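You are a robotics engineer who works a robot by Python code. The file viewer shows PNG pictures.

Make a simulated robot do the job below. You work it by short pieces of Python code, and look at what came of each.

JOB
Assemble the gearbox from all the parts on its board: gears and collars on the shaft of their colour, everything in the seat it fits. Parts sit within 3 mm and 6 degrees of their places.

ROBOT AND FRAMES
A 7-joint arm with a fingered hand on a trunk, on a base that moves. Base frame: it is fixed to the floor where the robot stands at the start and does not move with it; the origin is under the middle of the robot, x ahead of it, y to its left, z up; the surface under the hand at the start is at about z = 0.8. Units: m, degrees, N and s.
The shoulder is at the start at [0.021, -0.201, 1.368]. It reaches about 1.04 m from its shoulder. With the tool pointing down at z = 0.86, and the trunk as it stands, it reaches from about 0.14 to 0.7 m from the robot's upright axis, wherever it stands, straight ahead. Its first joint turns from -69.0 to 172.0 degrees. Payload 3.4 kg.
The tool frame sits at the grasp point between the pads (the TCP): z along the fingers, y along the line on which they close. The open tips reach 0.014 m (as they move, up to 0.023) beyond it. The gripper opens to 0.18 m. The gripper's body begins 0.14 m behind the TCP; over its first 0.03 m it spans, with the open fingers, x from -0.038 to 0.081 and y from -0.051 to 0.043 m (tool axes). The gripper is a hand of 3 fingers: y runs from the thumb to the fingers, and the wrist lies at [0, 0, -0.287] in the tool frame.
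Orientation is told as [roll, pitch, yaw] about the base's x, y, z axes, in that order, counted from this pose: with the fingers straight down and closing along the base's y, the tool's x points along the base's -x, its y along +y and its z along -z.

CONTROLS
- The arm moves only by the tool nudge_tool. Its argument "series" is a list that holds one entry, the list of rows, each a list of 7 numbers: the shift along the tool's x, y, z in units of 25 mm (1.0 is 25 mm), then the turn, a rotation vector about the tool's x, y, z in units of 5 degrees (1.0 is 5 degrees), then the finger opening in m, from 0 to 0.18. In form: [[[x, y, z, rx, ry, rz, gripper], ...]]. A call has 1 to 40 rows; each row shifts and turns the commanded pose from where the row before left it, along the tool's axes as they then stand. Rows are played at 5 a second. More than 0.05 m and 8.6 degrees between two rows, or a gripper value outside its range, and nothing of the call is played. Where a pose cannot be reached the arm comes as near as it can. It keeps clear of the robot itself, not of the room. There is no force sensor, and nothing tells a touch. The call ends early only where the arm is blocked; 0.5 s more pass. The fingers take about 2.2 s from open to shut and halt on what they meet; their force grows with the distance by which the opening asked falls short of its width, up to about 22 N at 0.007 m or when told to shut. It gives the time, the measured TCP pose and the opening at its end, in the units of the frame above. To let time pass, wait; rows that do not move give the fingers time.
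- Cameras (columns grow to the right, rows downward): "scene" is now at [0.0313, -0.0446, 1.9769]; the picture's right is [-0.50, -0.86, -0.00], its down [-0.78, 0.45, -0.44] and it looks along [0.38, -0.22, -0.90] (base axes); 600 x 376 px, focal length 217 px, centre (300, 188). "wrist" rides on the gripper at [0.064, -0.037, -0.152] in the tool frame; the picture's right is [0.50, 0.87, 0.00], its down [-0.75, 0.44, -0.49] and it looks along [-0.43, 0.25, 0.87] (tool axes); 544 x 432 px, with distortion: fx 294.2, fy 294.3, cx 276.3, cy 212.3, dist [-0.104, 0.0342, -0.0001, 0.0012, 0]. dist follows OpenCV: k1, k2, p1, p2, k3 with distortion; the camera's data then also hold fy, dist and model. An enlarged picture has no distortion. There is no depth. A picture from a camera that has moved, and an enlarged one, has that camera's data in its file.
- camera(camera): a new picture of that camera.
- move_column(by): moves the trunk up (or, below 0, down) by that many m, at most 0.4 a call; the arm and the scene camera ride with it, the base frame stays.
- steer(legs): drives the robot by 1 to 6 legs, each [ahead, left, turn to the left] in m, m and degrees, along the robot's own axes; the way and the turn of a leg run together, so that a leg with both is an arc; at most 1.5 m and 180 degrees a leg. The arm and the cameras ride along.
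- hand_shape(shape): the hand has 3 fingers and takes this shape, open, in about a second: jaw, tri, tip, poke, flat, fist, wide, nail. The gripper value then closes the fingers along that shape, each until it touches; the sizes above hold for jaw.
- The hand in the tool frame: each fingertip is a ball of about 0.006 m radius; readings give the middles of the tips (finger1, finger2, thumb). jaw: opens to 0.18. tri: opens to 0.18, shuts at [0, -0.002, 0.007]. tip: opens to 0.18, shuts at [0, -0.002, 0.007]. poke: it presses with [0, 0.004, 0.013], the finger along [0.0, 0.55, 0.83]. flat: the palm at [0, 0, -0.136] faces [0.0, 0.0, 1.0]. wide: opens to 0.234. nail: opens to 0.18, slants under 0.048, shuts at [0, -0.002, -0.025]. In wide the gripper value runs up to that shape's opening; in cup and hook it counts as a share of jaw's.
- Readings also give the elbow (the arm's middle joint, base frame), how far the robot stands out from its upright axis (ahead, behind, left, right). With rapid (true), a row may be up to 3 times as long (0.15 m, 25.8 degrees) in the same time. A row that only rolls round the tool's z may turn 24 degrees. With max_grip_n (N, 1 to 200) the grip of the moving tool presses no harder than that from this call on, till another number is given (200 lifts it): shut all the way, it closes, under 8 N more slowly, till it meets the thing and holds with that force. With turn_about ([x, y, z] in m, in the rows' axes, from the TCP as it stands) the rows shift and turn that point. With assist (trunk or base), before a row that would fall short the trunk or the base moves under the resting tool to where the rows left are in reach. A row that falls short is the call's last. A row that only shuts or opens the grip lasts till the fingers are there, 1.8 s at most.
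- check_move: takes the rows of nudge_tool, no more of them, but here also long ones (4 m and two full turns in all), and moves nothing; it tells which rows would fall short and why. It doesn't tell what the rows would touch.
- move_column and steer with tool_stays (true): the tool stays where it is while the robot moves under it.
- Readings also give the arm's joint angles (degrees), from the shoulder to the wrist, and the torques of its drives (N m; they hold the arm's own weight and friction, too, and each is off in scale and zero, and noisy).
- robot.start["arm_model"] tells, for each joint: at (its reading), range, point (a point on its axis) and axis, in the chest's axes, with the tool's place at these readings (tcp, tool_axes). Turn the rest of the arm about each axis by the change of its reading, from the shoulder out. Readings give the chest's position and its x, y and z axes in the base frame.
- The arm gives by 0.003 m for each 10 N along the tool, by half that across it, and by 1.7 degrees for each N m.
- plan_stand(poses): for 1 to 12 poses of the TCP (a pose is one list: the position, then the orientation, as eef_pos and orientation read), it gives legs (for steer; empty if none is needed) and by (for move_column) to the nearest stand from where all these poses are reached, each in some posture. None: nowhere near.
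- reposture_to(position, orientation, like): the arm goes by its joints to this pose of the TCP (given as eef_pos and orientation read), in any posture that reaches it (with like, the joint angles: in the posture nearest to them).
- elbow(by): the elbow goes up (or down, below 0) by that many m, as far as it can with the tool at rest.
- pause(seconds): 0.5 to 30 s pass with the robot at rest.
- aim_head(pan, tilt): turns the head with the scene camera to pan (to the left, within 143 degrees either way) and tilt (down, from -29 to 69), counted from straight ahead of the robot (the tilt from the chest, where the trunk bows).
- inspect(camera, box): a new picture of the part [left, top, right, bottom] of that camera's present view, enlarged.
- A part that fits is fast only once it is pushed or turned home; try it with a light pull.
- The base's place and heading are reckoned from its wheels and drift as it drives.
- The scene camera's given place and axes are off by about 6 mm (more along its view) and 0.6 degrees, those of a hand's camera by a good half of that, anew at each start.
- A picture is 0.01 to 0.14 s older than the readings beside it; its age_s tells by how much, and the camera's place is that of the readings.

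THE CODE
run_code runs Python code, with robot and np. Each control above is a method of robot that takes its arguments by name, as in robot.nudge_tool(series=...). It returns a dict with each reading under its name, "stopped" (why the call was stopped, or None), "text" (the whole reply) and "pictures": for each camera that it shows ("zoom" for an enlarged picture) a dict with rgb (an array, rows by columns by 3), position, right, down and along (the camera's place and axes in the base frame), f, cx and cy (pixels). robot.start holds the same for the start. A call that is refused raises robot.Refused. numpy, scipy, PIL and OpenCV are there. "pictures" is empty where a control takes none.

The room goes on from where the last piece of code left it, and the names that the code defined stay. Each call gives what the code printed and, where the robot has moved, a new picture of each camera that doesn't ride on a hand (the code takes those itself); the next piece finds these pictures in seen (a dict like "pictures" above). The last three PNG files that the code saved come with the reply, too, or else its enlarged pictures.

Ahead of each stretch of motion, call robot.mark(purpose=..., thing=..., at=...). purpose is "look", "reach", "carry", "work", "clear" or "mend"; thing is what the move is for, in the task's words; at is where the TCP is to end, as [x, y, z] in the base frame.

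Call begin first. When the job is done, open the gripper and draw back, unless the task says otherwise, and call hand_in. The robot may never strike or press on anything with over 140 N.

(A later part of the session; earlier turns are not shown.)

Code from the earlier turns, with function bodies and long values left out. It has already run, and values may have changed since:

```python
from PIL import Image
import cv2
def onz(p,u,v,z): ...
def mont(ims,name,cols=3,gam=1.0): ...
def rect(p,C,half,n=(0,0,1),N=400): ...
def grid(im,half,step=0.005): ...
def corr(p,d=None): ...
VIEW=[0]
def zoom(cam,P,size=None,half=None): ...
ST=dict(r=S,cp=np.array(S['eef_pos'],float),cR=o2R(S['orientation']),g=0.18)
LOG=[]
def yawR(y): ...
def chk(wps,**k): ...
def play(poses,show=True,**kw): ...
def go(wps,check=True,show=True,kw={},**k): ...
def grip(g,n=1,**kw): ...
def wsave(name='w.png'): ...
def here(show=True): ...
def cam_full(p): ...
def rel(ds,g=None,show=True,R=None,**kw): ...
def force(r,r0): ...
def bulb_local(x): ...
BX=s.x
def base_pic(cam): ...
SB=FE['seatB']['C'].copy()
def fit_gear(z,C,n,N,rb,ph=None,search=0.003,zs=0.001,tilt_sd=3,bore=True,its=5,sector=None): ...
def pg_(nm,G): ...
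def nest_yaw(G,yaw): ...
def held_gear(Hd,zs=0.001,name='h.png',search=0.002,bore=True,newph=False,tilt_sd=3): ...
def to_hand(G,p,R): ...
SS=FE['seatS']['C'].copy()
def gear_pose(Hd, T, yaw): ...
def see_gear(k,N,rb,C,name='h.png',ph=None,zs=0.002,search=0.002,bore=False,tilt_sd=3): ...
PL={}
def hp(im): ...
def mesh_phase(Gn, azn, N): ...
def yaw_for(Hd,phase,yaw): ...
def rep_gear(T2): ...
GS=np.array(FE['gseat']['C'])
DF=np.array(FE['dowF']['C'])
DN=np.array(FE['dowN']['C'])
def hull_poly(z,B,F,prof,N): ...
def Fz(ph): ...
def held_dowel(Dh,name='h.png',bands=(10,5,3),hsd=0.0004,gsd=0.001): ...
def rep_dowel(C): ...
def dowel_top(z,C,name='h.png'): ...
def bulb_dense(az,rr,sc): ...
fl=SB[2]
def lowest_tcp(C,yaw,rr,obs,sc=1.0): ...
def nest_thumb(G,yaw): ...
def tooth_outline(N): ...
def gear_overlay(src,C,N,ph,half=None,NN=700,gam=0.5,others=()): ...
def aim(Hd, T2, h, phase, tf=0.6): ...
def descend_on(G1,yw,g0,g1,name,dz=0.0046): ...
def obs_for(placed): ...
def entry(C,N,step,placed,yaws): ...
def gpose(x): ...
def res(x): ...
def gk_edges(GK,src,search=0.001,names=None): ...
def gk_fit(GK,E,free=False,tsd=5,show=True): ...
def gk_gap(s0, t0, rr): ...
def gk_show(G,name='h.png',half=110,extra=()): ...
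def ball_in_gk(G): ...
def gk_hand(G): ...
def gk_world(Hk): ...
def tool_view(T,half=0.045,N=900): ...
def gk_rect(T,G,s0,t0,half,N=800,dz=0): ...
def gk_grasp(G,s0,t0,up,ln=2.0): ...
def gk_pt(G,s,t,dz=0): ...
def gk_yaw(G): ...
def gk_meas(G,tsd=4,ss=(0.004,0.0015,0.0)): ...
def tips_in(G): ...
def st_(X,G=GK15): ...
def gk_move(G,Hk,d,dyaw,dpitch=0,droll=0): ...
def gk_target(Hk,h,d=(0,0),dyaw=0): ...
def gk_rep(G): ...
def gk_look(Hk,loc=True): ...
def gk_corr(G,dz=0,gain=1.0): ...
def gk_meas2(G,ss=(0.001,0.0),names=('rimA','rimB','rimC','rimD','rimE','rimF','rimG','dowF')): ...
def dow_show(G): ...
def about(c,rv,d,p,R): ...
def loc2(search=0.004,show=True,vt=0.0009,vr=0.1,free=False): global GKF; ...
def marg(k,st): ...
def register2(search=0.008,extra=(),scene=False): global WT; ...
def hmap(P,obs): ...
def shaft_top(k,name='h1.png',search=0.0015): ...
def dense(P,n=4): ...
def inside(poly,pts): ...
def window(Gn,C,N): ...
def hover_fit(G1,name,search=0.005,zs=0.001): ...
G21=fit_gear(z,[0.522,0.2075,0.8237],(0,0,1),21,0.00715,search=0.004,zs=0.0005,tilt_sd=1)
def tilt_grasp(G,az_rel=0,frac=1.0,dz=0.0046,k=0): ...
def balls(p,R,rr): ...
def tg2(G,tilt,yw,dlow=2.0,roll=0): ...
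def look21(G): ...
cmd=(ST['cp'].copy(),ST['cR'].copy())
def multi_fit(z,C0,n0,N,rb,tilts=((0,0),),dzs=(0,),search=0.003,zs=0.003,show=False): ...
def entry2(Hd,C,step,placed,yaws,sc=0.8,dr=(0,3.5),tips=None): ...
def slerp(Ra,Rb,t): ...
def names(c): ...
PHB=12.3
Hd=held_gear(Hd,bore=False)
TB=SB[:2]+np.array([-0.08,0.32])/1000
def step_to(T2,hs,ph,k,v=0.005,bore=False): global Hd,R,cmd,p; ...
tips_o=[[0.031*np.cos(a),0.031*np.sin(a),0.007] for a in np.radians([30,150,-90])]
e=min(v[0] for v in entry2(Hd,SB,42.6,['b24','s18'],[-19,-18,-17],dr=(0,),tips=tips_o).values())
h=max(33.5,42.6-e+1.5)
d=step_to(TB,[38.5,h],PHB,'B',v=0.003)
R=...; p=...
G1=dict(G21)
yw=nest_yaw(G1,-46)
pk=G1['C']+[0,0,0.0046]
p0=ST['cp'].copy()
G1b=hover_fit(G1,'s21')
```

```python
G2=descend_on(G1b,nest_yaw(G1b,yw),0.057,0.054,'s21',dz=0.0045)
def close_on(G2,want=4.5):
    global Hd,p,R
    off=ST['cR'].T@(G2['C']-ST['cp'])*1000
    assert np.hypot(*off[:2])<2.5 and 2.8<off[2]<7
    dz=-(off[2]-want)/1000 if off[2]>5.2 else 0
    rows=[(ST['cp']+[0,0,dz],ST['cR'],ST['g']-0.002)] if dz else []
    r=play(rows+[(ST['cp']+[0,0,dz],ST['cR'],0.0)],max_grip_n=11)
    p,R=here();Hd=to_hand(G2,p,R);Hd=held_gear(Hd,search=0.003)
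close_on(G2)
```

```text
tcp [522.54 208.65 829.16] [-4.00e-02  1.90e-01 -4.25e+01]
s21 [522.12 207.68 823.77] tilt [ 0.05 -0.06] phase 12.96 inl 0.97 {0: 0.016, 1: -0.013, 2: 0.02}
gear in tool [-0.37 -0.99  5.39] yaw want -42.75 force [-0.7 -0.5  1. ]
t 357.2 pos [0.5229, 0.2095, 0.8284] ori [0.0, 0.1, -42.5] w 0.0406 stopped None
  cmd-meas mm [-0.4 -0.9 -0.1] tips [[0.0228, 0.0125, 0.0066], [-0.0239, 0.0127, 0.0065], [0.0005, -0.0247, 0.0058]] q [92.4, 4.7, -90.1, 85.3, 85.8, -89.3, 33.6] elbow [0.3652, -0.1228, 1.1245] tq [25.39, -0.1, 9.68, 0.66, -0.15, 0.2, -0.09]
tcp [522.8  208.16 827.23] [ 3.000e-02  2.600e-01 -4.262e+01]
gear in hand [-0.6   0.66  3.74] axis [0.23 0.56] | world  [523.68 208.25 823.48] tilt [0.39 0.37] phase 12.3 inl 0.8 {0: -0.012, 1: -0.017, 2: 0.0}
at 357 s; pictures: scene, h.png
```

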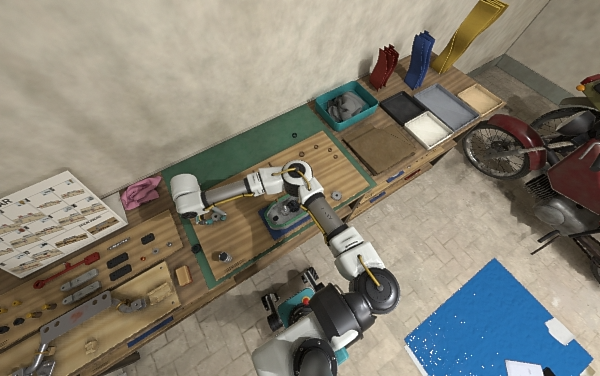

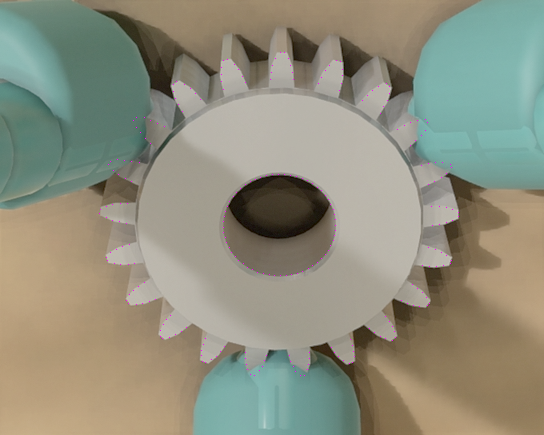

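```python
TSV=np.array([0.38288,-0.07090])
w_=window(PL['b21'],PL['b21']['C'][:2]+(TSV-PL['b21']['C'][:2])/np.linalg.norm(TSV-PL['b21']['C'][:2])*0.0419,21);print(w_)
PHS=w_[0]-0.4;yP=yaw_for(Hd,PHS,-56);print(yP,entry2(Hd,SS,42.6,['b24','s18','b21'],[round(yP)-2,round(yP),round(yP)+2]))
pT,RT=gear_pose(Hd,[TSV[0],TSV[1],0.917],yP)
robot.mark(purpose='carry',thing='silver 21T gear',at=[round(float(v),4) for v in pT-[0,0,0.046]])
p0=ST['cp'].copy()
r=go([(p0+[0,0,0.03],None),(p0+[-0.025,-0.05,0.11],yawR(-46)),(pT+[0.01,0.018,0.012],RT),(pT,RT)],v=0.04,v0=0.008,v1=0.006,blend=0.04)
p,R=loc2(search=0.004)
Hd=held_gear(Hd);rep_gear(TSV);wsave('w.png')
```

```text
(np.float64(0.85), (np.float64(-2.0), np.float64(2.0)), np.float64(41.9))
-54.46649317563323 {-56: (26.4, 16.1), -54: (25.5, 0.9), -52: (15.7, 2.9)}
t 360.2 pos [0.3806, -0.0665, 0.9353] ori [0.7, 0.0, -54.6] w 0.0406 stopped None
  cmd-meas mm [ 1.4 -4.3 -2.6] tips [[0.0228, 0.0125, 0.0066], [-0.0216, 0.0132, 0.0075], [0.0005, -0.0247, 0.0058]] q [98.8, 51.4, -78.8, 135.3, 99.5, -97.8, 49.8] elbow [0.2473, -0.4061, 1.1689] tq [18.67, 0.3, 8.44, -1.12, -0.46, -0.04, -0.07]
loc {'At': 0.7, 'Ab': 0.5, 'Ct': 0.2, 'Cb': 0.5, 'Dt': 0.2, 'Db': 0.2, 'Et': 0.7, 'Eb': 0.2, 'Ft': 0.1, 'Fb': 0.1, 'seatD': 0.5} dv [-0.8 -0.   1.3] [-0.07  0.14  0.02] 
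 tcp [381.37 -70.14 933.03] [ 7.200e-01  2.000e-02 -5.477e+01] 
gear in hand [-0.4   0.69  3.93] axis [0.5  0.62] | world  [382.2  -70.04 929.11] tilt [-0.36  0.33] phase 0.79 inl 0.79 {0: 0.0, 1: -0.02, 2: 0.017}
bottom [-0.6   0.8  79.47]
at 360 s; pictures: scene, h.png, w.png
```

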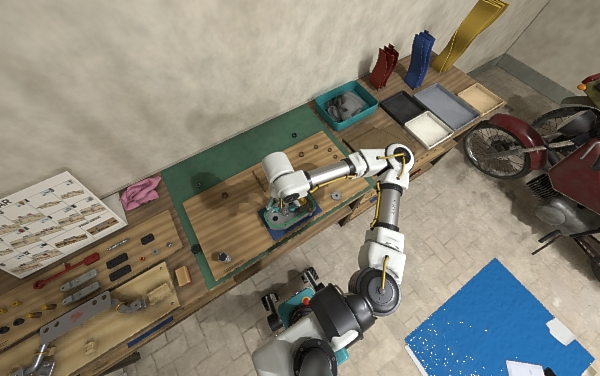

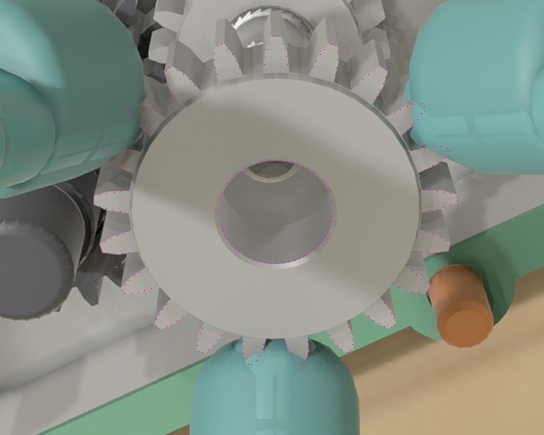

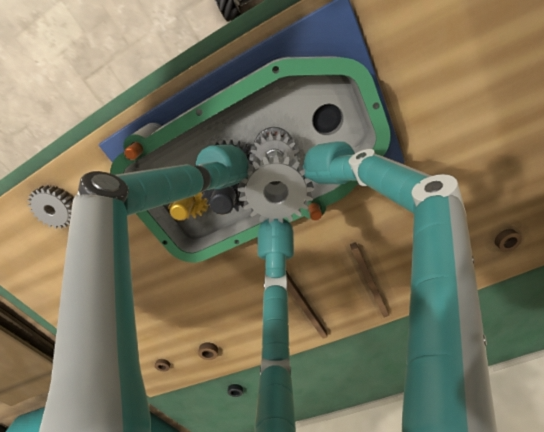

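```python
REF=LOG[-1];PHS=0.7
A=[aim(Hd,TSV,74,PHS),aim(Hd,TSV+[0.0002,0],57.3,PHS)]
r=go(A,v=0.01,v0=0.005,v1=0.004,blend=0.002,show=False);print(force(LOG[-1],REF));REF=LOG[-1]
p,R=loc2(search=0.002,show=False);Hd=held_gear(Hd,bore=False);rep_gear(TSV);o=shaft_top('S')
```

```text
[-0.2 -0.6 -0.4]
gear in hand [-0.4   0.7   3.98] axis [0.5  0.79] | world  [382.33 -71.49 907.1 ] tilt [0.31 0.14] phase 0.75 inl 0.74 {0: -0.008, 1: -0.019}
bottom [-0.61 -0.62 57.46]
shaft top off [0.54 0.15] rms 0.029 1.0
at 361 s; pictures: scene, h.png, h1.png
```

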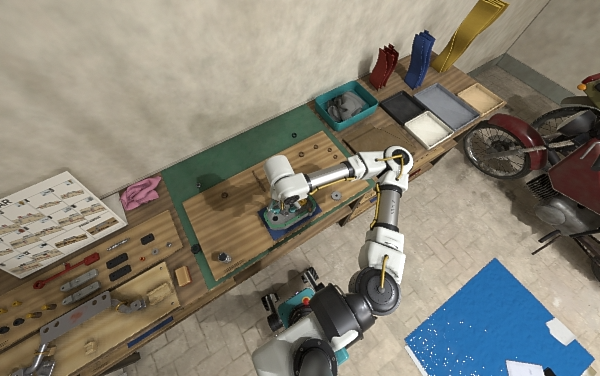

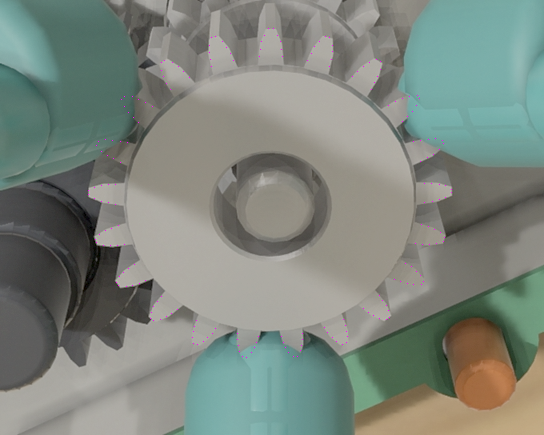

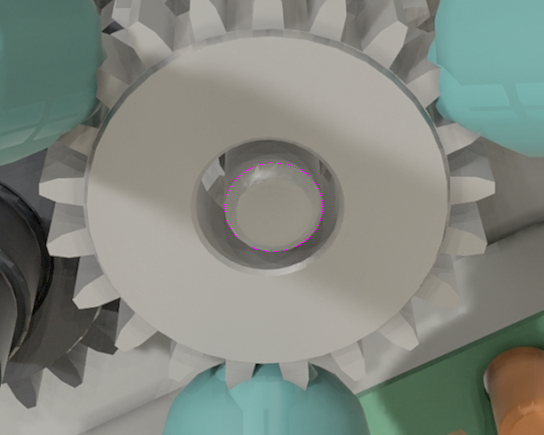

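```python
TSV=SS[:2]+np.array([0.42,0.25])/1000
d=step_to(TSV,[56,44.8],PHS,'S')
Gb=see_gear('b21',21,0.0112,PL['b21']['C'],name='h2.png',ph=PL['b21']['ph'],search=0.001,zs=0.0003,tilt_sd=0.5);print(window(Gb,Gb['C'][:2]+(TSV-Gb['C'][:2])/np.linalg.norm(TSV-Gb['C'][:2])*0.0419,21))
```

```text
force [ 0.1 -0.1 -0.6] w 0.0395
gear in hand [ 0.17 -0.01  4.18] axis [ 0.62 -0.21] | world  [381.75 -70.56 894.76] tilt [-0.56 -0.34] phase 2.13 inl 0.73 {0: -0.008, 1: -0.02}
bottom [-1.1   0.59 45.12]
b21 [ 384.37 -112.73  880.28] tilt [0.25 0.04] phase 11.55 inl 0.47 {0: 0.019, 1: -0.02}
   top - (axis, floor) [ 0.07  0.08 42.64]
(np.float64(0.86), (np.float64(-2.0), np.float64(2.0)), np.float64(41.9))
at 362 s; pictures: scene, h.png, h2.png
```

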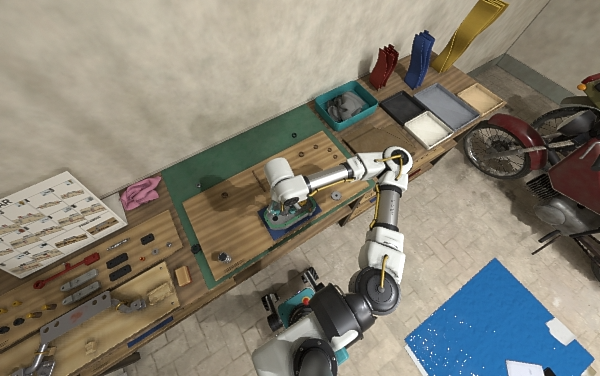

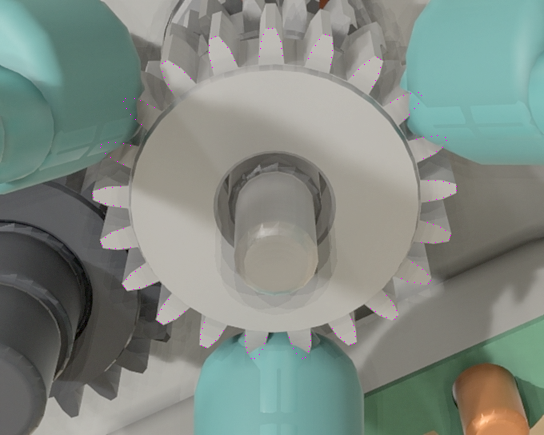

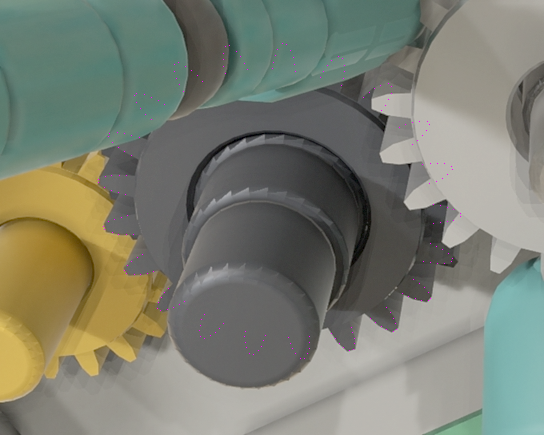

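```python
a=aim(Hd,TSV,43.8,PHS);r=play([(*a,0.0)],show=False);print(force(LOG[-1],REF))
p,R=loc2(search=0.002,show=False);Hd=held_gear(Hd,bore=False);d=rep_gear(TSV)
```

```text
[ 0.4 -0.1 -0.9]
gear in hand [-0.26  0.11  4.21] axis [ 0.5  -0.16] | world  [383.43 -71.1  893.14] tilt [-0.45 -0.46] phase 16.73 inl 0.74 {0: -0.01, 1: -0.012}
bottom [ 0.55  0.08 43.5 ]
at 363 s; pictures: scene, h.png
```

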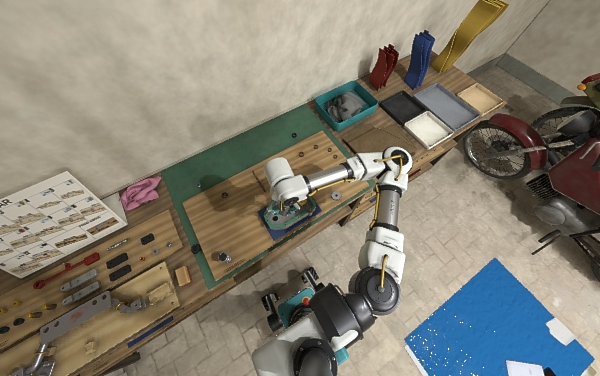

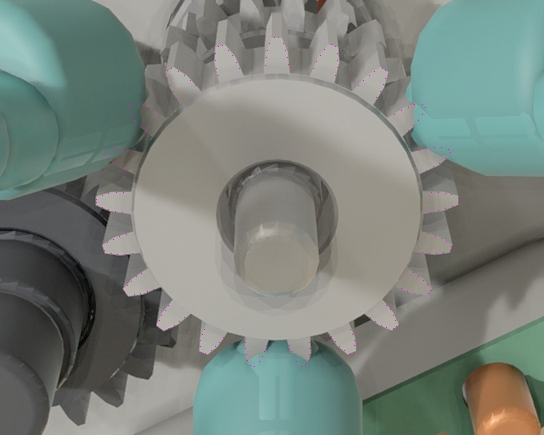

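```python
d=step_to(TSV+[0.0001,0],[43,39],PHS,'S',v=0.002)
```

```text
force [-0.4  0.3 -0.2] w 0.0395
gear in hand [-0.23  0.06  4.1 ] axis [ 0.46 -0.1 ] | world  [383.24 -71.12 888.59] tilt [ 0.03 -0.09] phase 0.46 inl 0.71 {0: -0.013, 1: -0.018}
bottom [ 1.600e-01 -2.000e-02  3.895e+01]
at 364 s; pictures: scene, h.png
```

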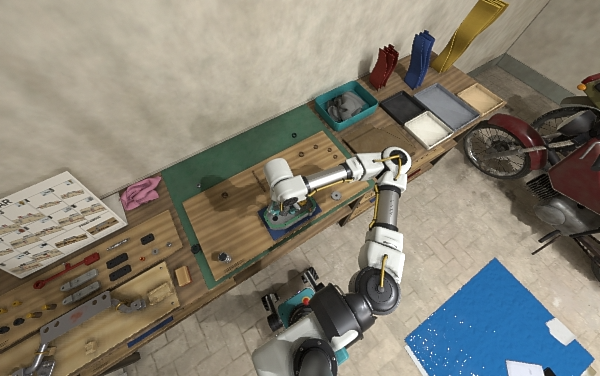

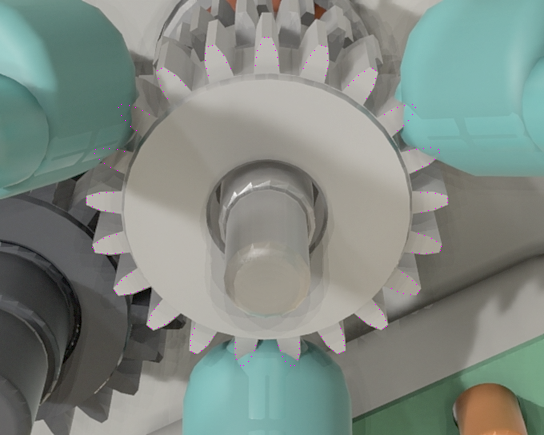

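```python
def finish(k,N,rb,T2,h,ph,g,top,thing):
    global p,R
    d=step_to(T2,[h+2.5,h],ph,k,v=0.003)
    ST['cp'],ST['cR']=cmd
    if d[2]<h+1.6:
        robot.mark(purpose='clear',thing=thing,at=[round(float(v),4) for v in ST['cp']+[0,0,0.06]])
        r=grip(g,show=False)
        p,R=loc2(search=0.002,show=False)
        PL[k]=see_gear(k,N,rb,np.array([T2[0],T2[1],SB[2]+top/1000]),search=0.002,zs=0.003,name='h2.png')
        ST['cp'],ST['cR']=cmd
finish('s21',21,0.00715,TSV,33,PHS,0.050,42.8,'silver 21T gear')
```

```text
force [ 0.2  0.1 -0.9] w 0.0395
gear in hand [-0.27  0.05  4.1 ] axis [ 0.47 -0.17] | world  [383.17 -70.99 882.83] tilt [-0.46  0.06] phase 0.9 inl 0.75 {0: 0.016, 1: -0.021}
bottom [ 0.29  0.08 33.19]
s21 [383.01 -71.1  880.33] tilt [0.07 0.04] phase 0.86 inl 0.94 {0: -0.014, 1: -0.02}
   top - (axis, floor) [ 3.000e-02 -1.000e-02  4.269e+01]
at 366 s; pictures: scene, h.png, h2.png
```

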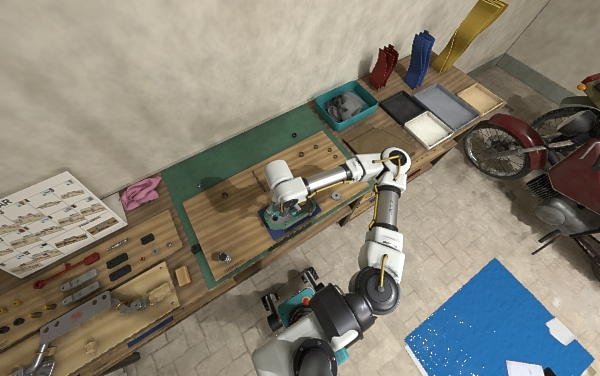

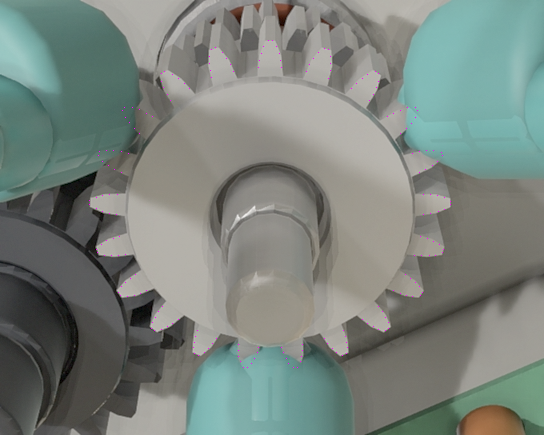

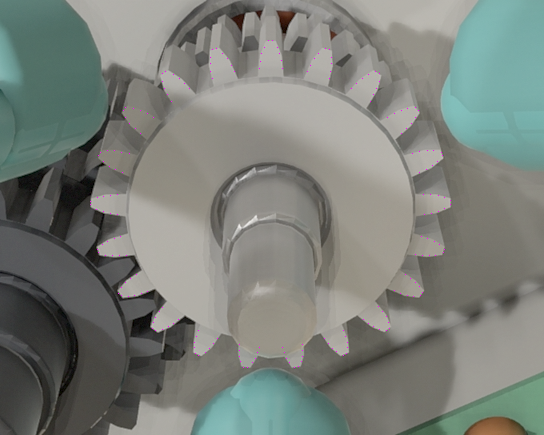

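```python
for sc in (0.72,1.0):
    L=bulb_dense(0,0,sc)*1000;L[:,2]-=7
    for zt in (4.2,3.2):
        m=L[:,2]>-zt;print(sc,zt,{a:round(float((np.cos(np.radians(a))*L[m,0]+np.sin(np.radians(a))*np.abs(L[m,1])).max()),1) for a in(50,55,60,65,70)})
L=bulb_local(BX).reshape(-1,36,3)
for ring in L: print(np.round(ring.mean(0),1),np.round(ring.min(0),1),np.round(ring.max(0),1))
B18=np.array([0.4370,0.3345,0.8093])
z=cam_full(zoom('scene',B18,half=25));G=fit_gear(z,B18,(0,0,1),18,0.0102,search=0.005,zs=0.0005,tilt_sd=1);pg_('b18',G);G18b=G
Image.fromarray(cv2.resize(G['im'],None,fx=2,fy=2,interpolation=cv2.INTER_CUBIC)).save('b.png')
```

```text
0.72 4.2 {50: 19.3, 55: 18.2, 60: 17.0, 65: 16.2, 70: 15.3}
0.72 3.2 {50: 18.8, 55: 17.8, 60: 17.0, 65: 16.1, 70: 15.1}
1.0 4.2 {50: 19.6, 55: 18.6, 60: 17.6, 65: 16.4, 70: 15.3}
1.0 3.2 {50: 19.3, 55: 18.2, 60: 17.0, 65: 16.2, 70: 15.3}
[ 3.3 -0.   9.6] [-0.7 -3.7  7.3] [ 7.2  3.7 11.8]
[ 3.4 -0.   9.3] [-2.3 -5.7  6.1] [ 9.1  5.7 12.6]
[ 3.8 -0.   8.7] [-3.5 -7.6  4.5] [11.1  7.6 12.8]
[4.4 0.  7.6] [-4.3 -9.2  2.7] [13.1  9.2 12.6]
[ 5.2 -0.   6.2] [ -4.6 -10.4   0.7] [14.9 10.4 11.8]
[6.1 0.  4.6] [ -4.3 -11.2  -1.3] [16.5 11.2 10.5]
[ 7.1 -0.   2.9] [ -3.5 -11.4  -3.2] [17.7 11.4  8.9]
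[ 14.7  -0.  -10.5] [  4.1 -11.4 -16.5] [25.3 11.4 -4.4]
[ 14.7  -0.  -10.5] [  4.1 -11.4 -16.5] [25.3 11.4 -4.4]
[ 14.7  -0.  -10.5] [  4.1 -11.4 -16.5] [25.3 11.4 -4.4]
[ 14.7  -0.  -10.5] [  4.1 -11.4 -16.5] [25.3 11.4 -4.4]
b18 [437.22 334.11 809.37] tilt [-0.22  1.2 ] phase 14.56 inl 0.32 {0: 0.007, 1: 0.13, 2: 0.08}
at 366 s; pictures: b.png
```

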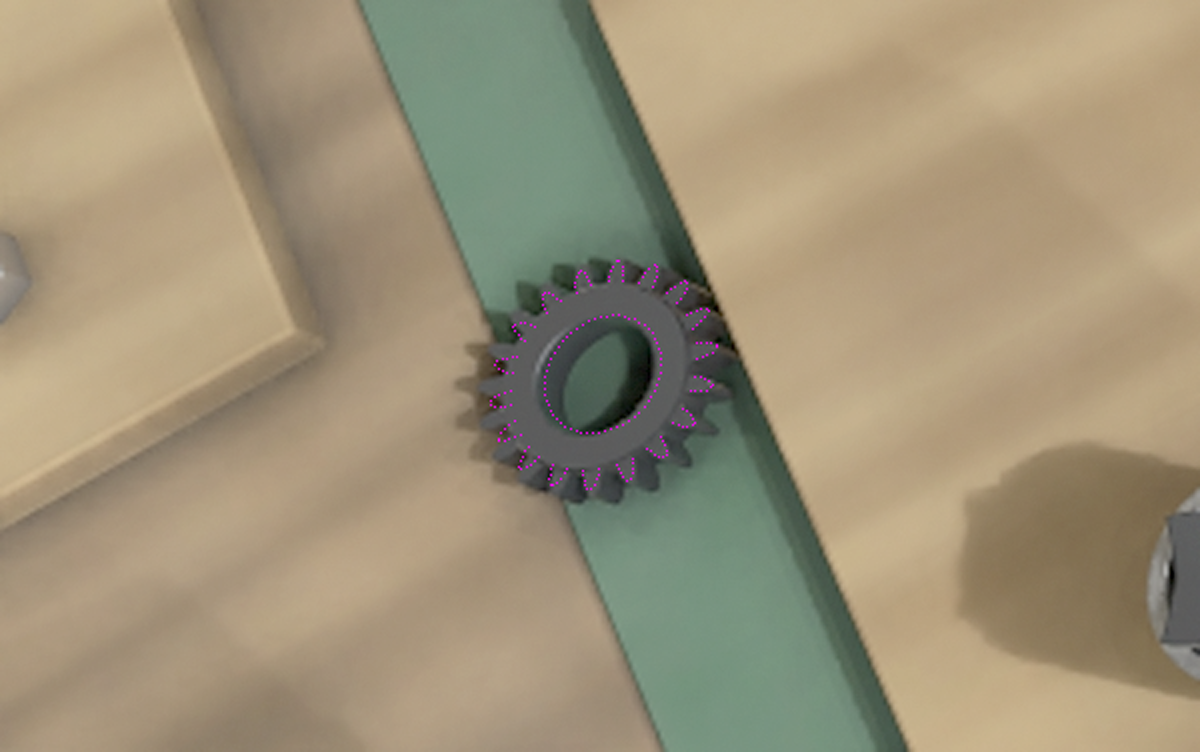

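```python
sp=cam_full(dict(corr(dict(base_pic('scene'),cam='scene')),view=('scene',VIEW[0]),cam='scene'));print('block',np.round(onz(sp,182,275,0.82),3))
G1=dict(G18b);G1['C']=np.array([0.4372,0.3343,0.8093]);yw=-55.4
u_=lambda a:np.array([np.cos(np.radians(a)),np.sin(np.radians(a)),0])
pk=G1['C']+0.014*u_(150+yw)+[0,0,0.0046];p0=ST['cp'].copy()
robot.mark(purpose='reach',thing='black 18T gear',at=[round(float(v),4) for v in pk])
wps=[(p0+[0,0,0.062],None,0.052),(pk+[0.005,-0.05,0.11],yawR(yw),0.056),(pk+[0,0,0.032],yawR(yw),0.056)]
print(chk(wps+[(pk,None)]))
r=go(wps,v=0.045,v0=0.008,v1=0.008,blend=0.028)
G1b=hover_fit(G1,'b18')
z=cam_full(zoom('wrist',G1b['C'],size=0.05));ZB18=z
Image.fromarray(grid(cv2.resize((255*(rect(z,[*G1b['C'][:2],0.8115],0.05,N=500)/255.)**.7).astype(np.uint8),None,fx=2,fy=2),0.05)).save('a.png')
```

```text
block [0.359 0.41  0.82 ]
every row is in reach
t 370.0 pos [0.4338, 0.351, 0.8447] ori [-0.1, -0.4, -55.4] w 0.0556 stopped None
  cmd-meas mm [ 2.3 -2.7  1.2] tips [[0.0305, 0.0172, 0.0074], [-0.0289, 0.0163, 0.0069], [-0.0002, -0.0342, 0.0071]] q [94.3, -13.0, -90.6, 79.1, 87.7, -90.0, 57.8] elbow [0.3474, -0.0041, 1.1388] tq [23.79, 0.24, 9.47, 0.57, -0.49, 0.07, 0.02]
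tcp [434.49 347.78 844.99] [ -0.19  -0.36 -55.44]
b18 [437.09 334.72 809.35] tilt [-1.63  0.71] phase 5.62 inl 0.43 {0: 0.005, 1: -0.011, 2: -0.019}
at 370 s; pictures: scene, h.png, w.png, a.png
```

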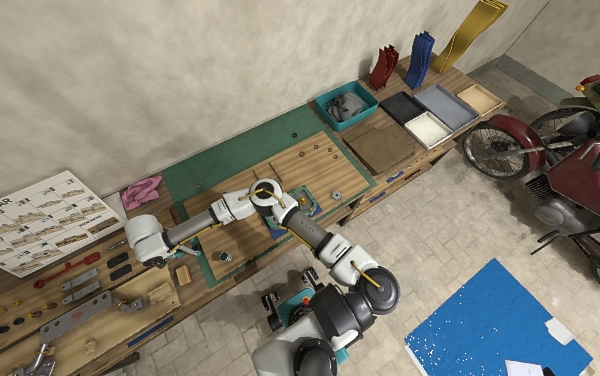

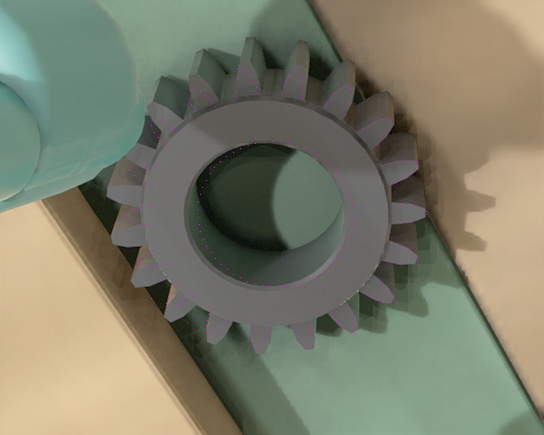

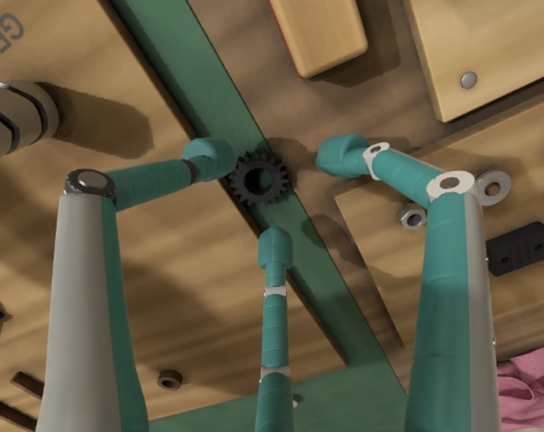

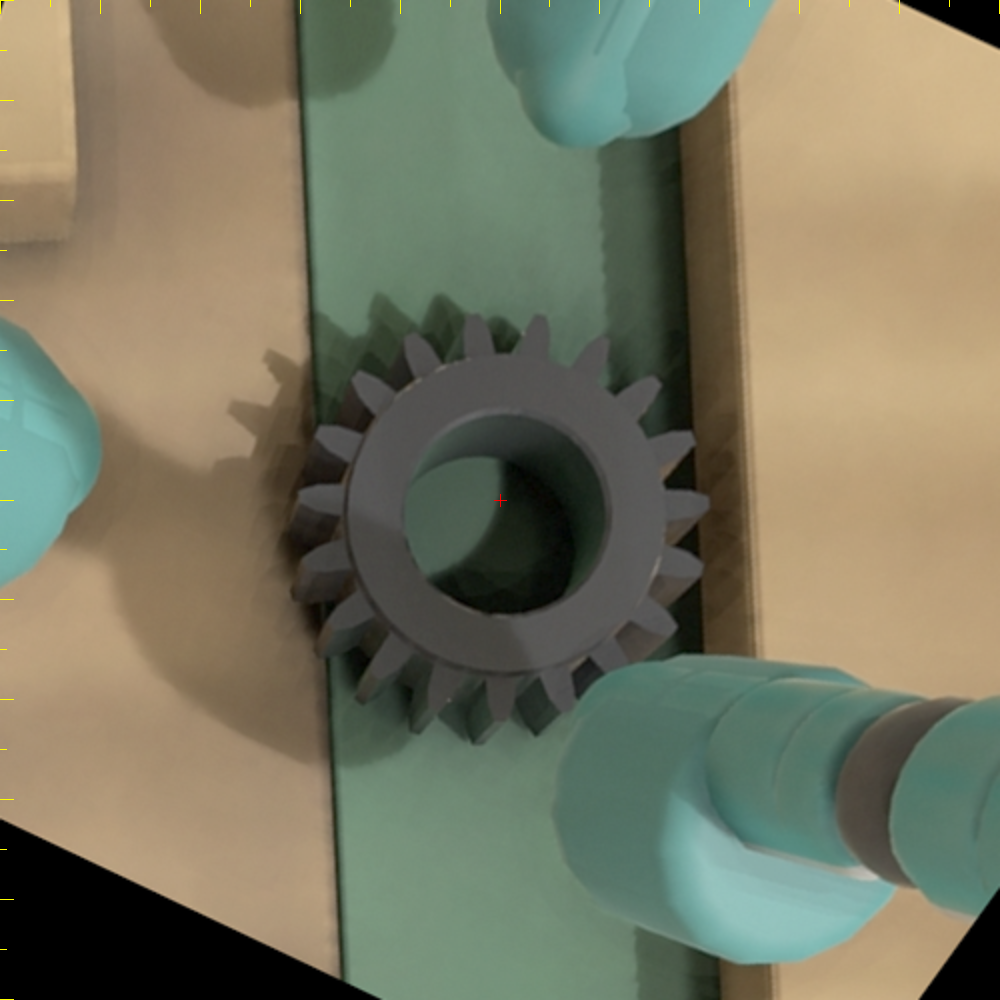

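```python
z=cam_full(zoom('wrist',G1['C'],size=0.028))
for N in (18,19,20):
    G=fit_gear(z,G1['C'],(0,0,1),N,0.0102,search=0.003,zs=0.001,tilt_sd=1);pg_(N,G)
    if N==19: G1b=G
Image.fromarray(G1b['im']).save('h.png')
S24=np.array([0.3439,-0.3206,0.8237]);zs_=cam_full(zoom('scene',S24,half=25));ims=[]
for N in (22,23,24):
    G=fit_gear(zs_,S24,(0,0,1),N,0.00615,search=0.004,zs=0.0005,tilt_sd=1);pg_(N,G);ims.append(G['im'])
mont(ims,'a.png',cols=2)
```

```text
18 [437.15 334.67 809.47] tilt [-1.49  0.96] phase 5.92 inl 0.4 {0: -0.001, 1: 0.007, 2: -0.073}
19 [436.28 333.74 810.05] tilt [0.12 0.12] phase 8.51 inl 0.87 {0: 0.01, 1: 0.02, 2: -0.021}
20 [435.06 333.67 809.69] tilt [-1.41 -0.73] phase 8.31 inl 0.43 {0: 0.01, 1: 0.025, 2: 0.009}
22 [ 343.48 -317.99  823.69] tilt [-1.19 -1.03] phase 11.32 inl 0.24 {0: 0.005, 1: -0.019, 2: 0.06}
23 [ 343.16 -319.4   823.64] tilt [-0.04 -0.35] phase 14.06 inl 0.6 {0: 0.007, 1: -0.022, 2: -0.05}
24 [ 341.91 -319.41  823.69] tilt [-1.   -0.72] phase 13.75 inl 0.28 {0: 0.009, 1: -0.059, 2: 0.084}
at 370 s; pictures: h.png, a.png
```

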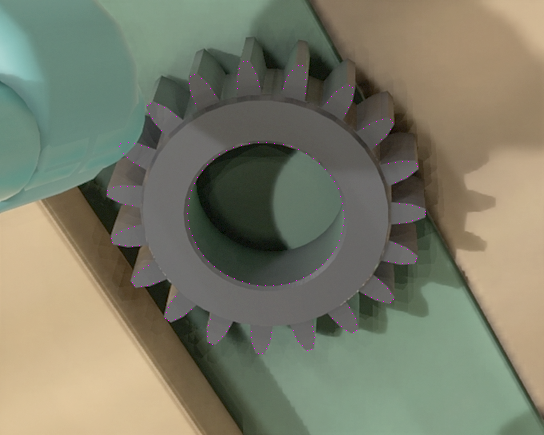

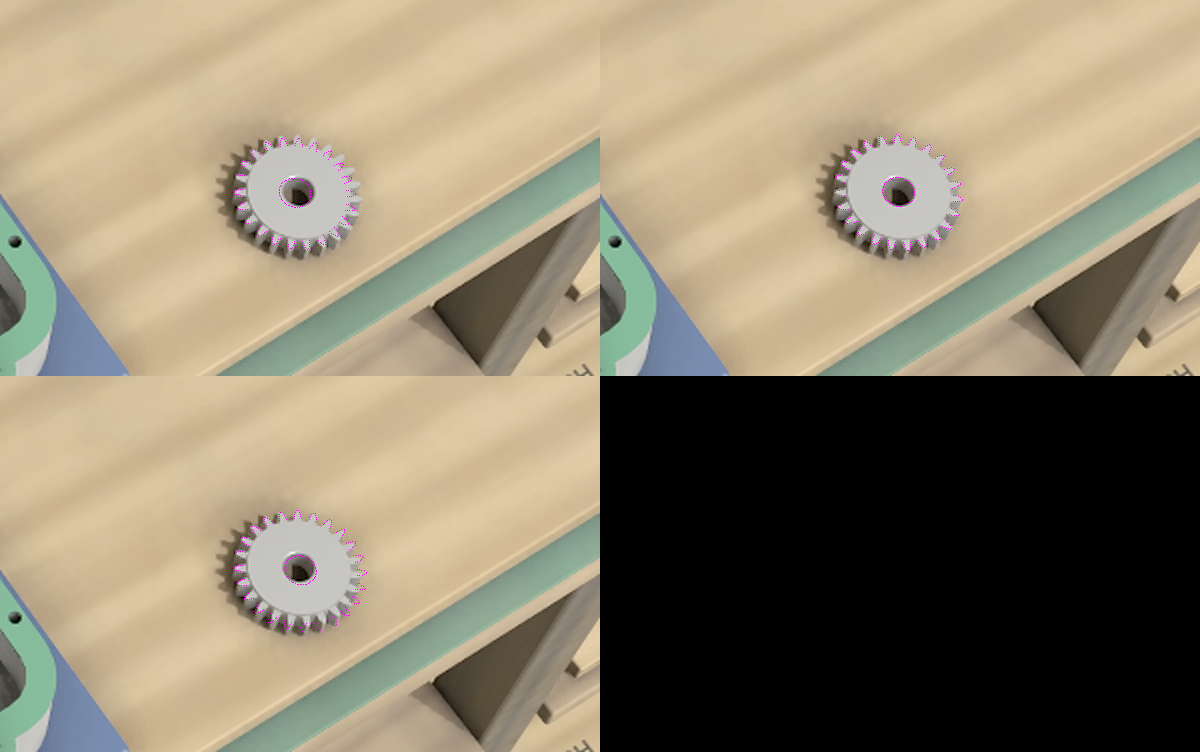

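```python
yw=93.8-150
pk=G1b['C']*[1,1,0]+0.0128*u_(93.8)+[0,0,0.8097+0.0046]
robot.mark(purpose='reach',thing='black 19T gear',at=[round(float(v),4) for v in pk])
REF=LOG[-1]
r=go([(pk+[0,0,0.02],yawR(yw),0.055),(pk+[0,0,0.009],yawR(yw),0.053)],v=0.012,v0=0.008,v1=0.005,blend=0.004,show=False)
def look19(G):
    p,R=here();z=cam_full(zoom('wrist',G['C'],size=0.03))
    G=fit_gear(z,G['C'],(0,0,1),19,0.0102,ph=G['ph'],search=0.003,zs=0.001,tilt_sd=1);pg_('b19',G);Image.fromarray(G['im']).save('h.png')
    for tp in LOG[-1]['fingertips']:
        d=p+R@np.array(tp)-G['C'];print('ball depth',round(-d[2]*1000,1),'radial',round(np.hypot(*d[:2])*1000,1),'az',round(np.degrees(np.arctan2(d[1],d[0])),1),end='; ')
    print('\nforce',force(LOG[-1],REF));return G
G1c=look19(G1b)
```

```text
tcp [435.76 348.54 823.64] [  0.17  -0.12 -55.88]
b19 [436.34 336.03 809.93] tilt [0.14 0.17] phase 8.57 inl 0.84 {0: 0.015, 1: -0.017, 2: -0.021}
ball depth -5.8 radial 46.1 az 94.7; ball depth -7.0 radial 29.6 az -4.7; ball depth -7.1 radial 28.2 az -168.1; 
force [-0.  -0.3  0.2]
at 371 s; pictures: scene, h.png
```

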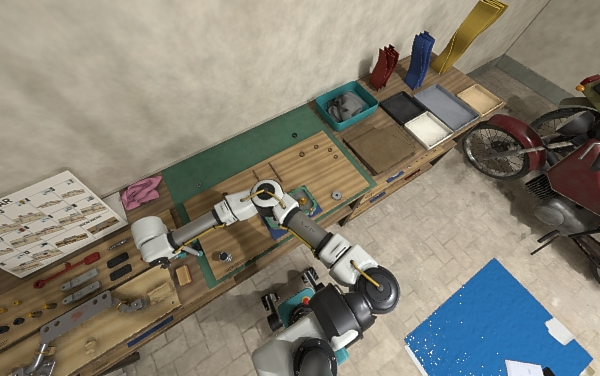

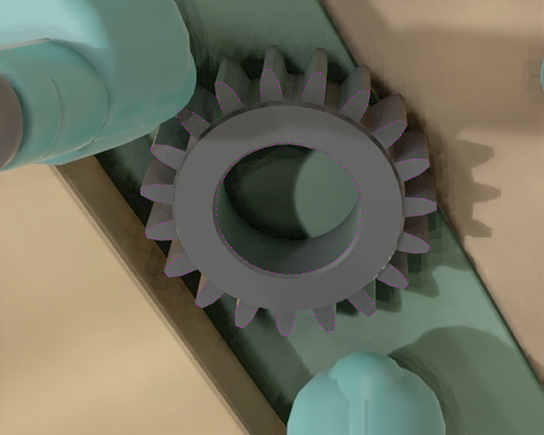

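```python
d=np.array([-0.6,0.4,0])
r=rel([d*0.8+[0,0,-3],d+[0,0,-6.3],d+[0,0,-9.2]],show=False)
G1d=look19(G1c)
```

```text
tcp [434.87 347.03 814.04] [  0.23  -0.17 -55.88]
b19 [436.22 334.48 809.7 ] tilt [0.06 0.14] phase 8.58 inl 0.81 {0: 0.012, 1: -0.018, 2: -0.021}
ball depth 3.6 radial 46.2 az 95.6; ball depth 2.3 radial 28.8 az -4.7; ball depth 2.3 radial 29.0 az -168.5; 
force [-0.1 -0.4  0.6]
at 372 s; pictures: scene, h.png
```

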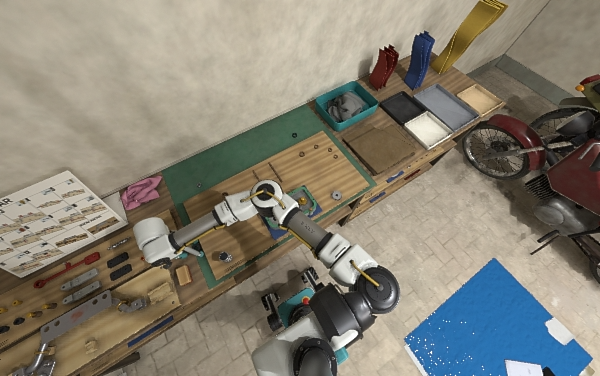

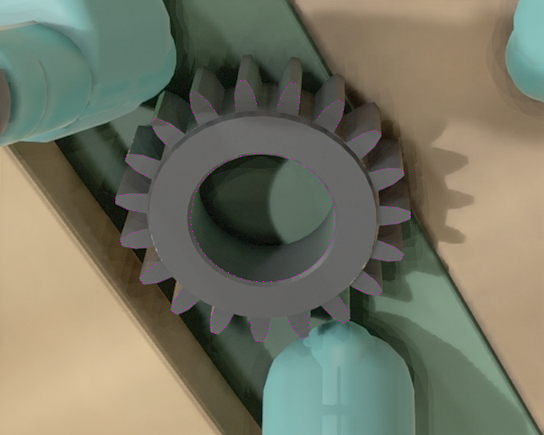

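```python
r=grip(0.0,max_grip_n=11)
p,R=here();z=cam_full(zoom('wrist',G1d['C'],size=0.034))
G=multi_fit(z,G1d['C']+0.004*u_(93.8),(0,0,1),19,0.0102,dzs=(0,),search=0.007,zs=0.002)
G1e=look19(G);Hd=to_hand(G1e,p,R);Hd=held_gear(Hd)
```

```text
t 373.1 pos [0.4338, 0.3504, 0.8148] ori [0.2, -0.2, -55.9] w 0.0418 stopped None
  cmd-meas mm [ 1.1 -3.4 -0.8] tips [[0.0173, 0.0101, 0.0068], [-0.0266, 0.0147, 0.0067], [0.0, -0.0304, 0.0069]] q [92.2, -12.6, -93.2, 79.4, 85.9, -87.1, 58.4] elbow [0.3478, -0.0069, 1.1241] tq [23.53, -1.1, 9.68, 0.7, -0.38, 0.04, -0.06]
tcp [434.9  347.06 813.95] [  0.25  -0.16 -55.88]
tcp [434.9  347.06 813.95] [  0.25  -0.16 -55.88]
b19 [436.29 334.56 809.57] tilt [-0.02  0.11] phase 8.72 inl 0.82 {0: 0.015, 1: 0.023, 2: -0.02}
ball depth 2.4 radial 32.6 az 94.8; ball depth 2.2 radial 25.8 az -2.8; ball depth 2.7 radial 26.9 az -170.3; 
force [ 0.7 -0.  -0.6]
gear in hand [-11.14  -5.88   4.4 ] axis [-0.05  0.26] | world  [436.3  334.54 809.55] tilt [-0.05  0.11] phase 8.72 inl 0.8 {0: 0.014, 1: -0.018, 2: -0.021}
at 373 s; pictures: scene, h.png
```

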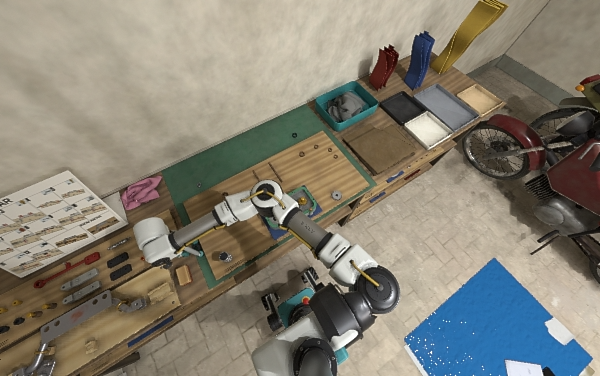

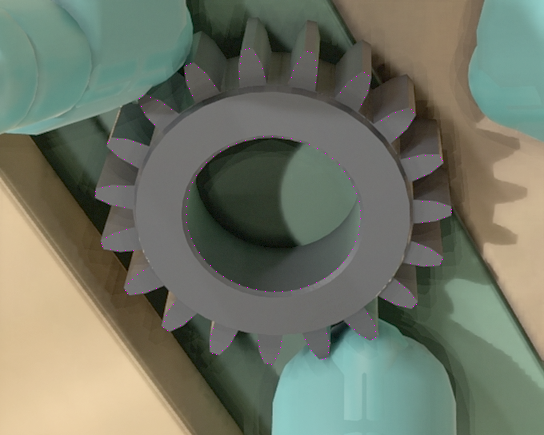

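```python
r=grip(0.0,max_grip_n=18)
p,R=here();z=cam_full(zoom('wrist',G1e['C'],size=0.034))
G=multi_fit(z,G1e['C']+0.003*u_(93.8),(0,0,1),19,0.0102,dzs=(0,),search=0.007,zs=0.002)
G1f=look19(G);Hd=to_hand(G1f,p,R);Hd=held_gear(Hd)
```

```text
t 374.0 pos [0.4336, 0.3506, 0.815] ori [0.2, -0.1, -55.9] w 0.0373 stopped None
  cmd-meas mm [ 1.3 -3.5 -1.1] tips [[0.0103, 0.0061, 0.0071], [-0.0257, 0.0141, 0.0071], [-0.0003, -0.0296, 0.0068]] q [92.2, -12.6, -93.2, 79.4, 85.9, -87.1, 58.4] elbow [0.3478, -0.0069, 1.1241] tq [23.55, -0.32, 9.71, 0.75, -0.47, 0.01, -0.02]
tcp [434.69 347.21 814.13] [  0.25  -0.15 -55.87]
tcp [434.69 347.21 814.13] [  0.25  -0.15 -55.87]
b19 [436.02 333.47 809.65] tilt [0.01 0.13] phase 8.04 inl 0.8 {0: 0.009, 1: -0.012, 2: -0.017}
ball depth 2.6 radial 25.8 az 94.5; ball depth 2.5 radial 24.8 az 0.9; ball depth 2.4 radial 25.8 az -173.1; 
force [ 0.3  0.1 -0.5]
gear in hand [-12.12  -6.63   4.48] axis [-0.03  0.4 ] | world  [436.02 333.47 809.65] tilt [0.06 0.18] phase 8.01 inl 0.82 {0: 0.017, 1: -0.017, 2: -0.02}
at 374 s; pictures: scene, h.png
```

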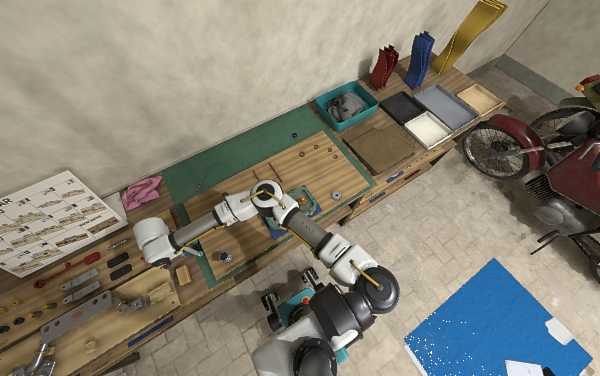

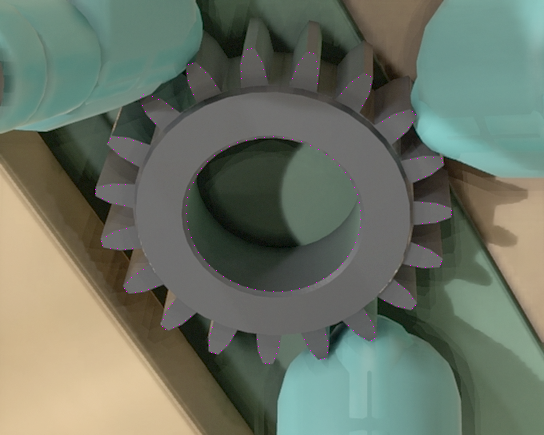

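```python
def obs_for(placed):
    o=[(SB,0.0288,fl+0.0186),(SB,0.0119,fl+0.0306),(SB,0.011,fl+0.0426),(SB,0.010,fl+0.0546),(SB,0.0085,0.908),(DN,0.005,0.876),(DF,0.005,0.876),(SS,0.0168,fl+0.0188),(SS,0.008,fl+0.0306),(SS,0.007,fl+0.0426),(SS,0.006,fl+0.0546),(SS,0.005,0.908),(GS,0.0208,fl+0.0189),(GS,0.0074,fl+0.0438)]
    T_={'s18':(SS,18,30.8),'b24':(SB,24,30.6),'s21':(SS,21,42.8),'b21':(SB,21,42.6),'s23':(SS,23,54.8),'b19':(SB,19,54.6),'bcol':(SB,13,65),'scol':(SS,9,65)}
    return o+[(T_[k][0],(T_[k][1]+1.8)/1000,fl+T_[k][2]/1000) for k in placed]
PLD=['b24','s18','b21','s21']
tips_o=[[0.0325*np.cos(a),0.0325*np.sin(a),0.007] for a in np.radians([30,150,-90])]
ys=range(-40,12,4)
E1=entry2(Hd,SB,54.6,PLD,ys,dr=(0,));E2=entry2(Hd,SB,54.6,PLD,ys,dr=(0,),tips=tips_o)
for y in ys:
    m=mesh_phase(dict(N=19,ph=np.radians(E1[y][1])),92.2,23);print(y,E1[y],E2[y][0],'silver yaw',round(nest_yaw(dict(N=23,ph=np.radians(m)),-57),1))
entry(SS,23,54.6,PLD+['b19'],[-73,-69,-65,-61,-57,-53,-49,-45,-41])
```

```text
-40 (-13.5, 4.9) 11.2 silver yaw -61.3
-36 (-7.6, 8.9) 11.3 silver yaw -64.6
-32 (11.1, 12.9) 11.7 silver yaw -52.3
-28 (11.1, 16.9) 12.7 silver yaw -55.6
-24 (11.2, 2.0) 13.9 silver yaw -58.9
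-20 (11.6, 6.0) 16.3 silver yaw -62.2
-16 (12.2, 10.0) 28.1 silver yaw -49.9
-12 (13.3, 14.0) 28.1 silver yaw -53.2
-8 (15.3, 18.0) 17.5 silver yaw -56.5
-4 (14.0, 3.0) 14.7 silver yaw -59.8
0 (12.8, 7.0) 13.3 silver yaw -63.1
4 (12.0, 11.0) 12.4 silver yaw -50.7
8 (11.4, 15.0) 10.8 silver yaw -54.0
    0.72 0 [(-73, np.float64(2.9)), (-69, np.float64(5.7)), (-65, np.float64(18.7)), (-61, np.float64(18.9)), (-57, np.float64(18.9)), (-53, np.float64(18.9)), (-49, np.float64(18.5)), (-45, np.float64(5.5)), (-41, np.float64(2.8))]
    1 0 [(-73, np.float64(0.5)), (-69, np.float64(4.4)), (-65, np.float64(17.7)), (-61, np.float64(18.1)), (-57, np.float64(18.1)), (-53, np.float64(18.1)), (-49, np.float64(17.4)), (-45, np.float64(4.0)), (-41, np.float64(0.2))]
    0.86 3.5 [(-73, np.float64(2.5)), (-69, np.float64(15.2)), (-65, np.float64(26.8)), (-61, np.float64(38.2)), (-57, np.float64(41.6)), (-53, np.float64(38.0)), (-49, np.float64(26.5)), (-45, np.float64(15.0)), (-41, np.float64(2.2))]
at 374 s; pictures: none, as the robot has not moved
```

```python
pT,RT=gear_pose(Hd,[TB[0],TB[1],0.915],-25.0)
robot.mark(purpose='carry',thing='black 19T gear',at=[round(float(v),4) for v in pT-[0,0,0.033]])
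p0=ST['cp'].copy()
wps=[(p0+[0,0.001,0.03],None),(p0+[-0.005,-0.05,0.125],yawR(-52)),(pT+[0.003,0.02,0.016],RT),(pT,RT)]
r=go(wps,v=0.04,v0=0.007,v1=0.006,blend=0.04)
p,R=loc2(search=0.004)
Hd=held_gear(Hd);rep_gear(TB);wsave('w.png');REF=LOG[-1]
```

```text
t 377.8 pos [0.3755, -0.0997, 0.9299] ori [0.4, 0.5, -25.0] w 0.0341 stopped None
  cmd-meas mm [ 0.9 -2.1  1.6] tips [[0.0072, 0.0049, 0.0058], [-0.0237, 0.0149, 0.0067], [-0.0007, -0.0219, 0.005]] q [96.2, 56.4, -76.7, 136.2, 99.5, -98.8, 16.1] elbow [0.2215, -0.4298, 1.1612] tq [17.47, 0.95, 8.37, -0.36, -0.62, -0.03, -0.05]
loc {'Bt': 0.7, 'Bb': 0.5, 'Ct': 0.2, 'Cb': 0.3, 'Dt': 0.5, 'Db': 0.2, 'Et': 0.1, 'Eb': 0.1, 'Ft': 0.2, 'Fb': 0.3, 'Gb': 0.1, 'seatD': 0.4} dv [-0.3 -0.4  0.8] [-0.03 -0.06 -0.02] 
 tcp [ 376.41 -102.84  929.6 ] [  0.43   0.46 -25.14] 
gear in hand [-13.93  -4.52   3.97] axis [-3.05  0.17] | world  [ 387.09 -112.8   925.48] tilt [ 3.06 -1.73] phase 5.76 inl 0.49 {0: 0.008, 1: -0.015, 2: 0.017}
bottom [ 1.89  0.49 75.87]
at 378 s; pictures: scene, h.png, w.png
```

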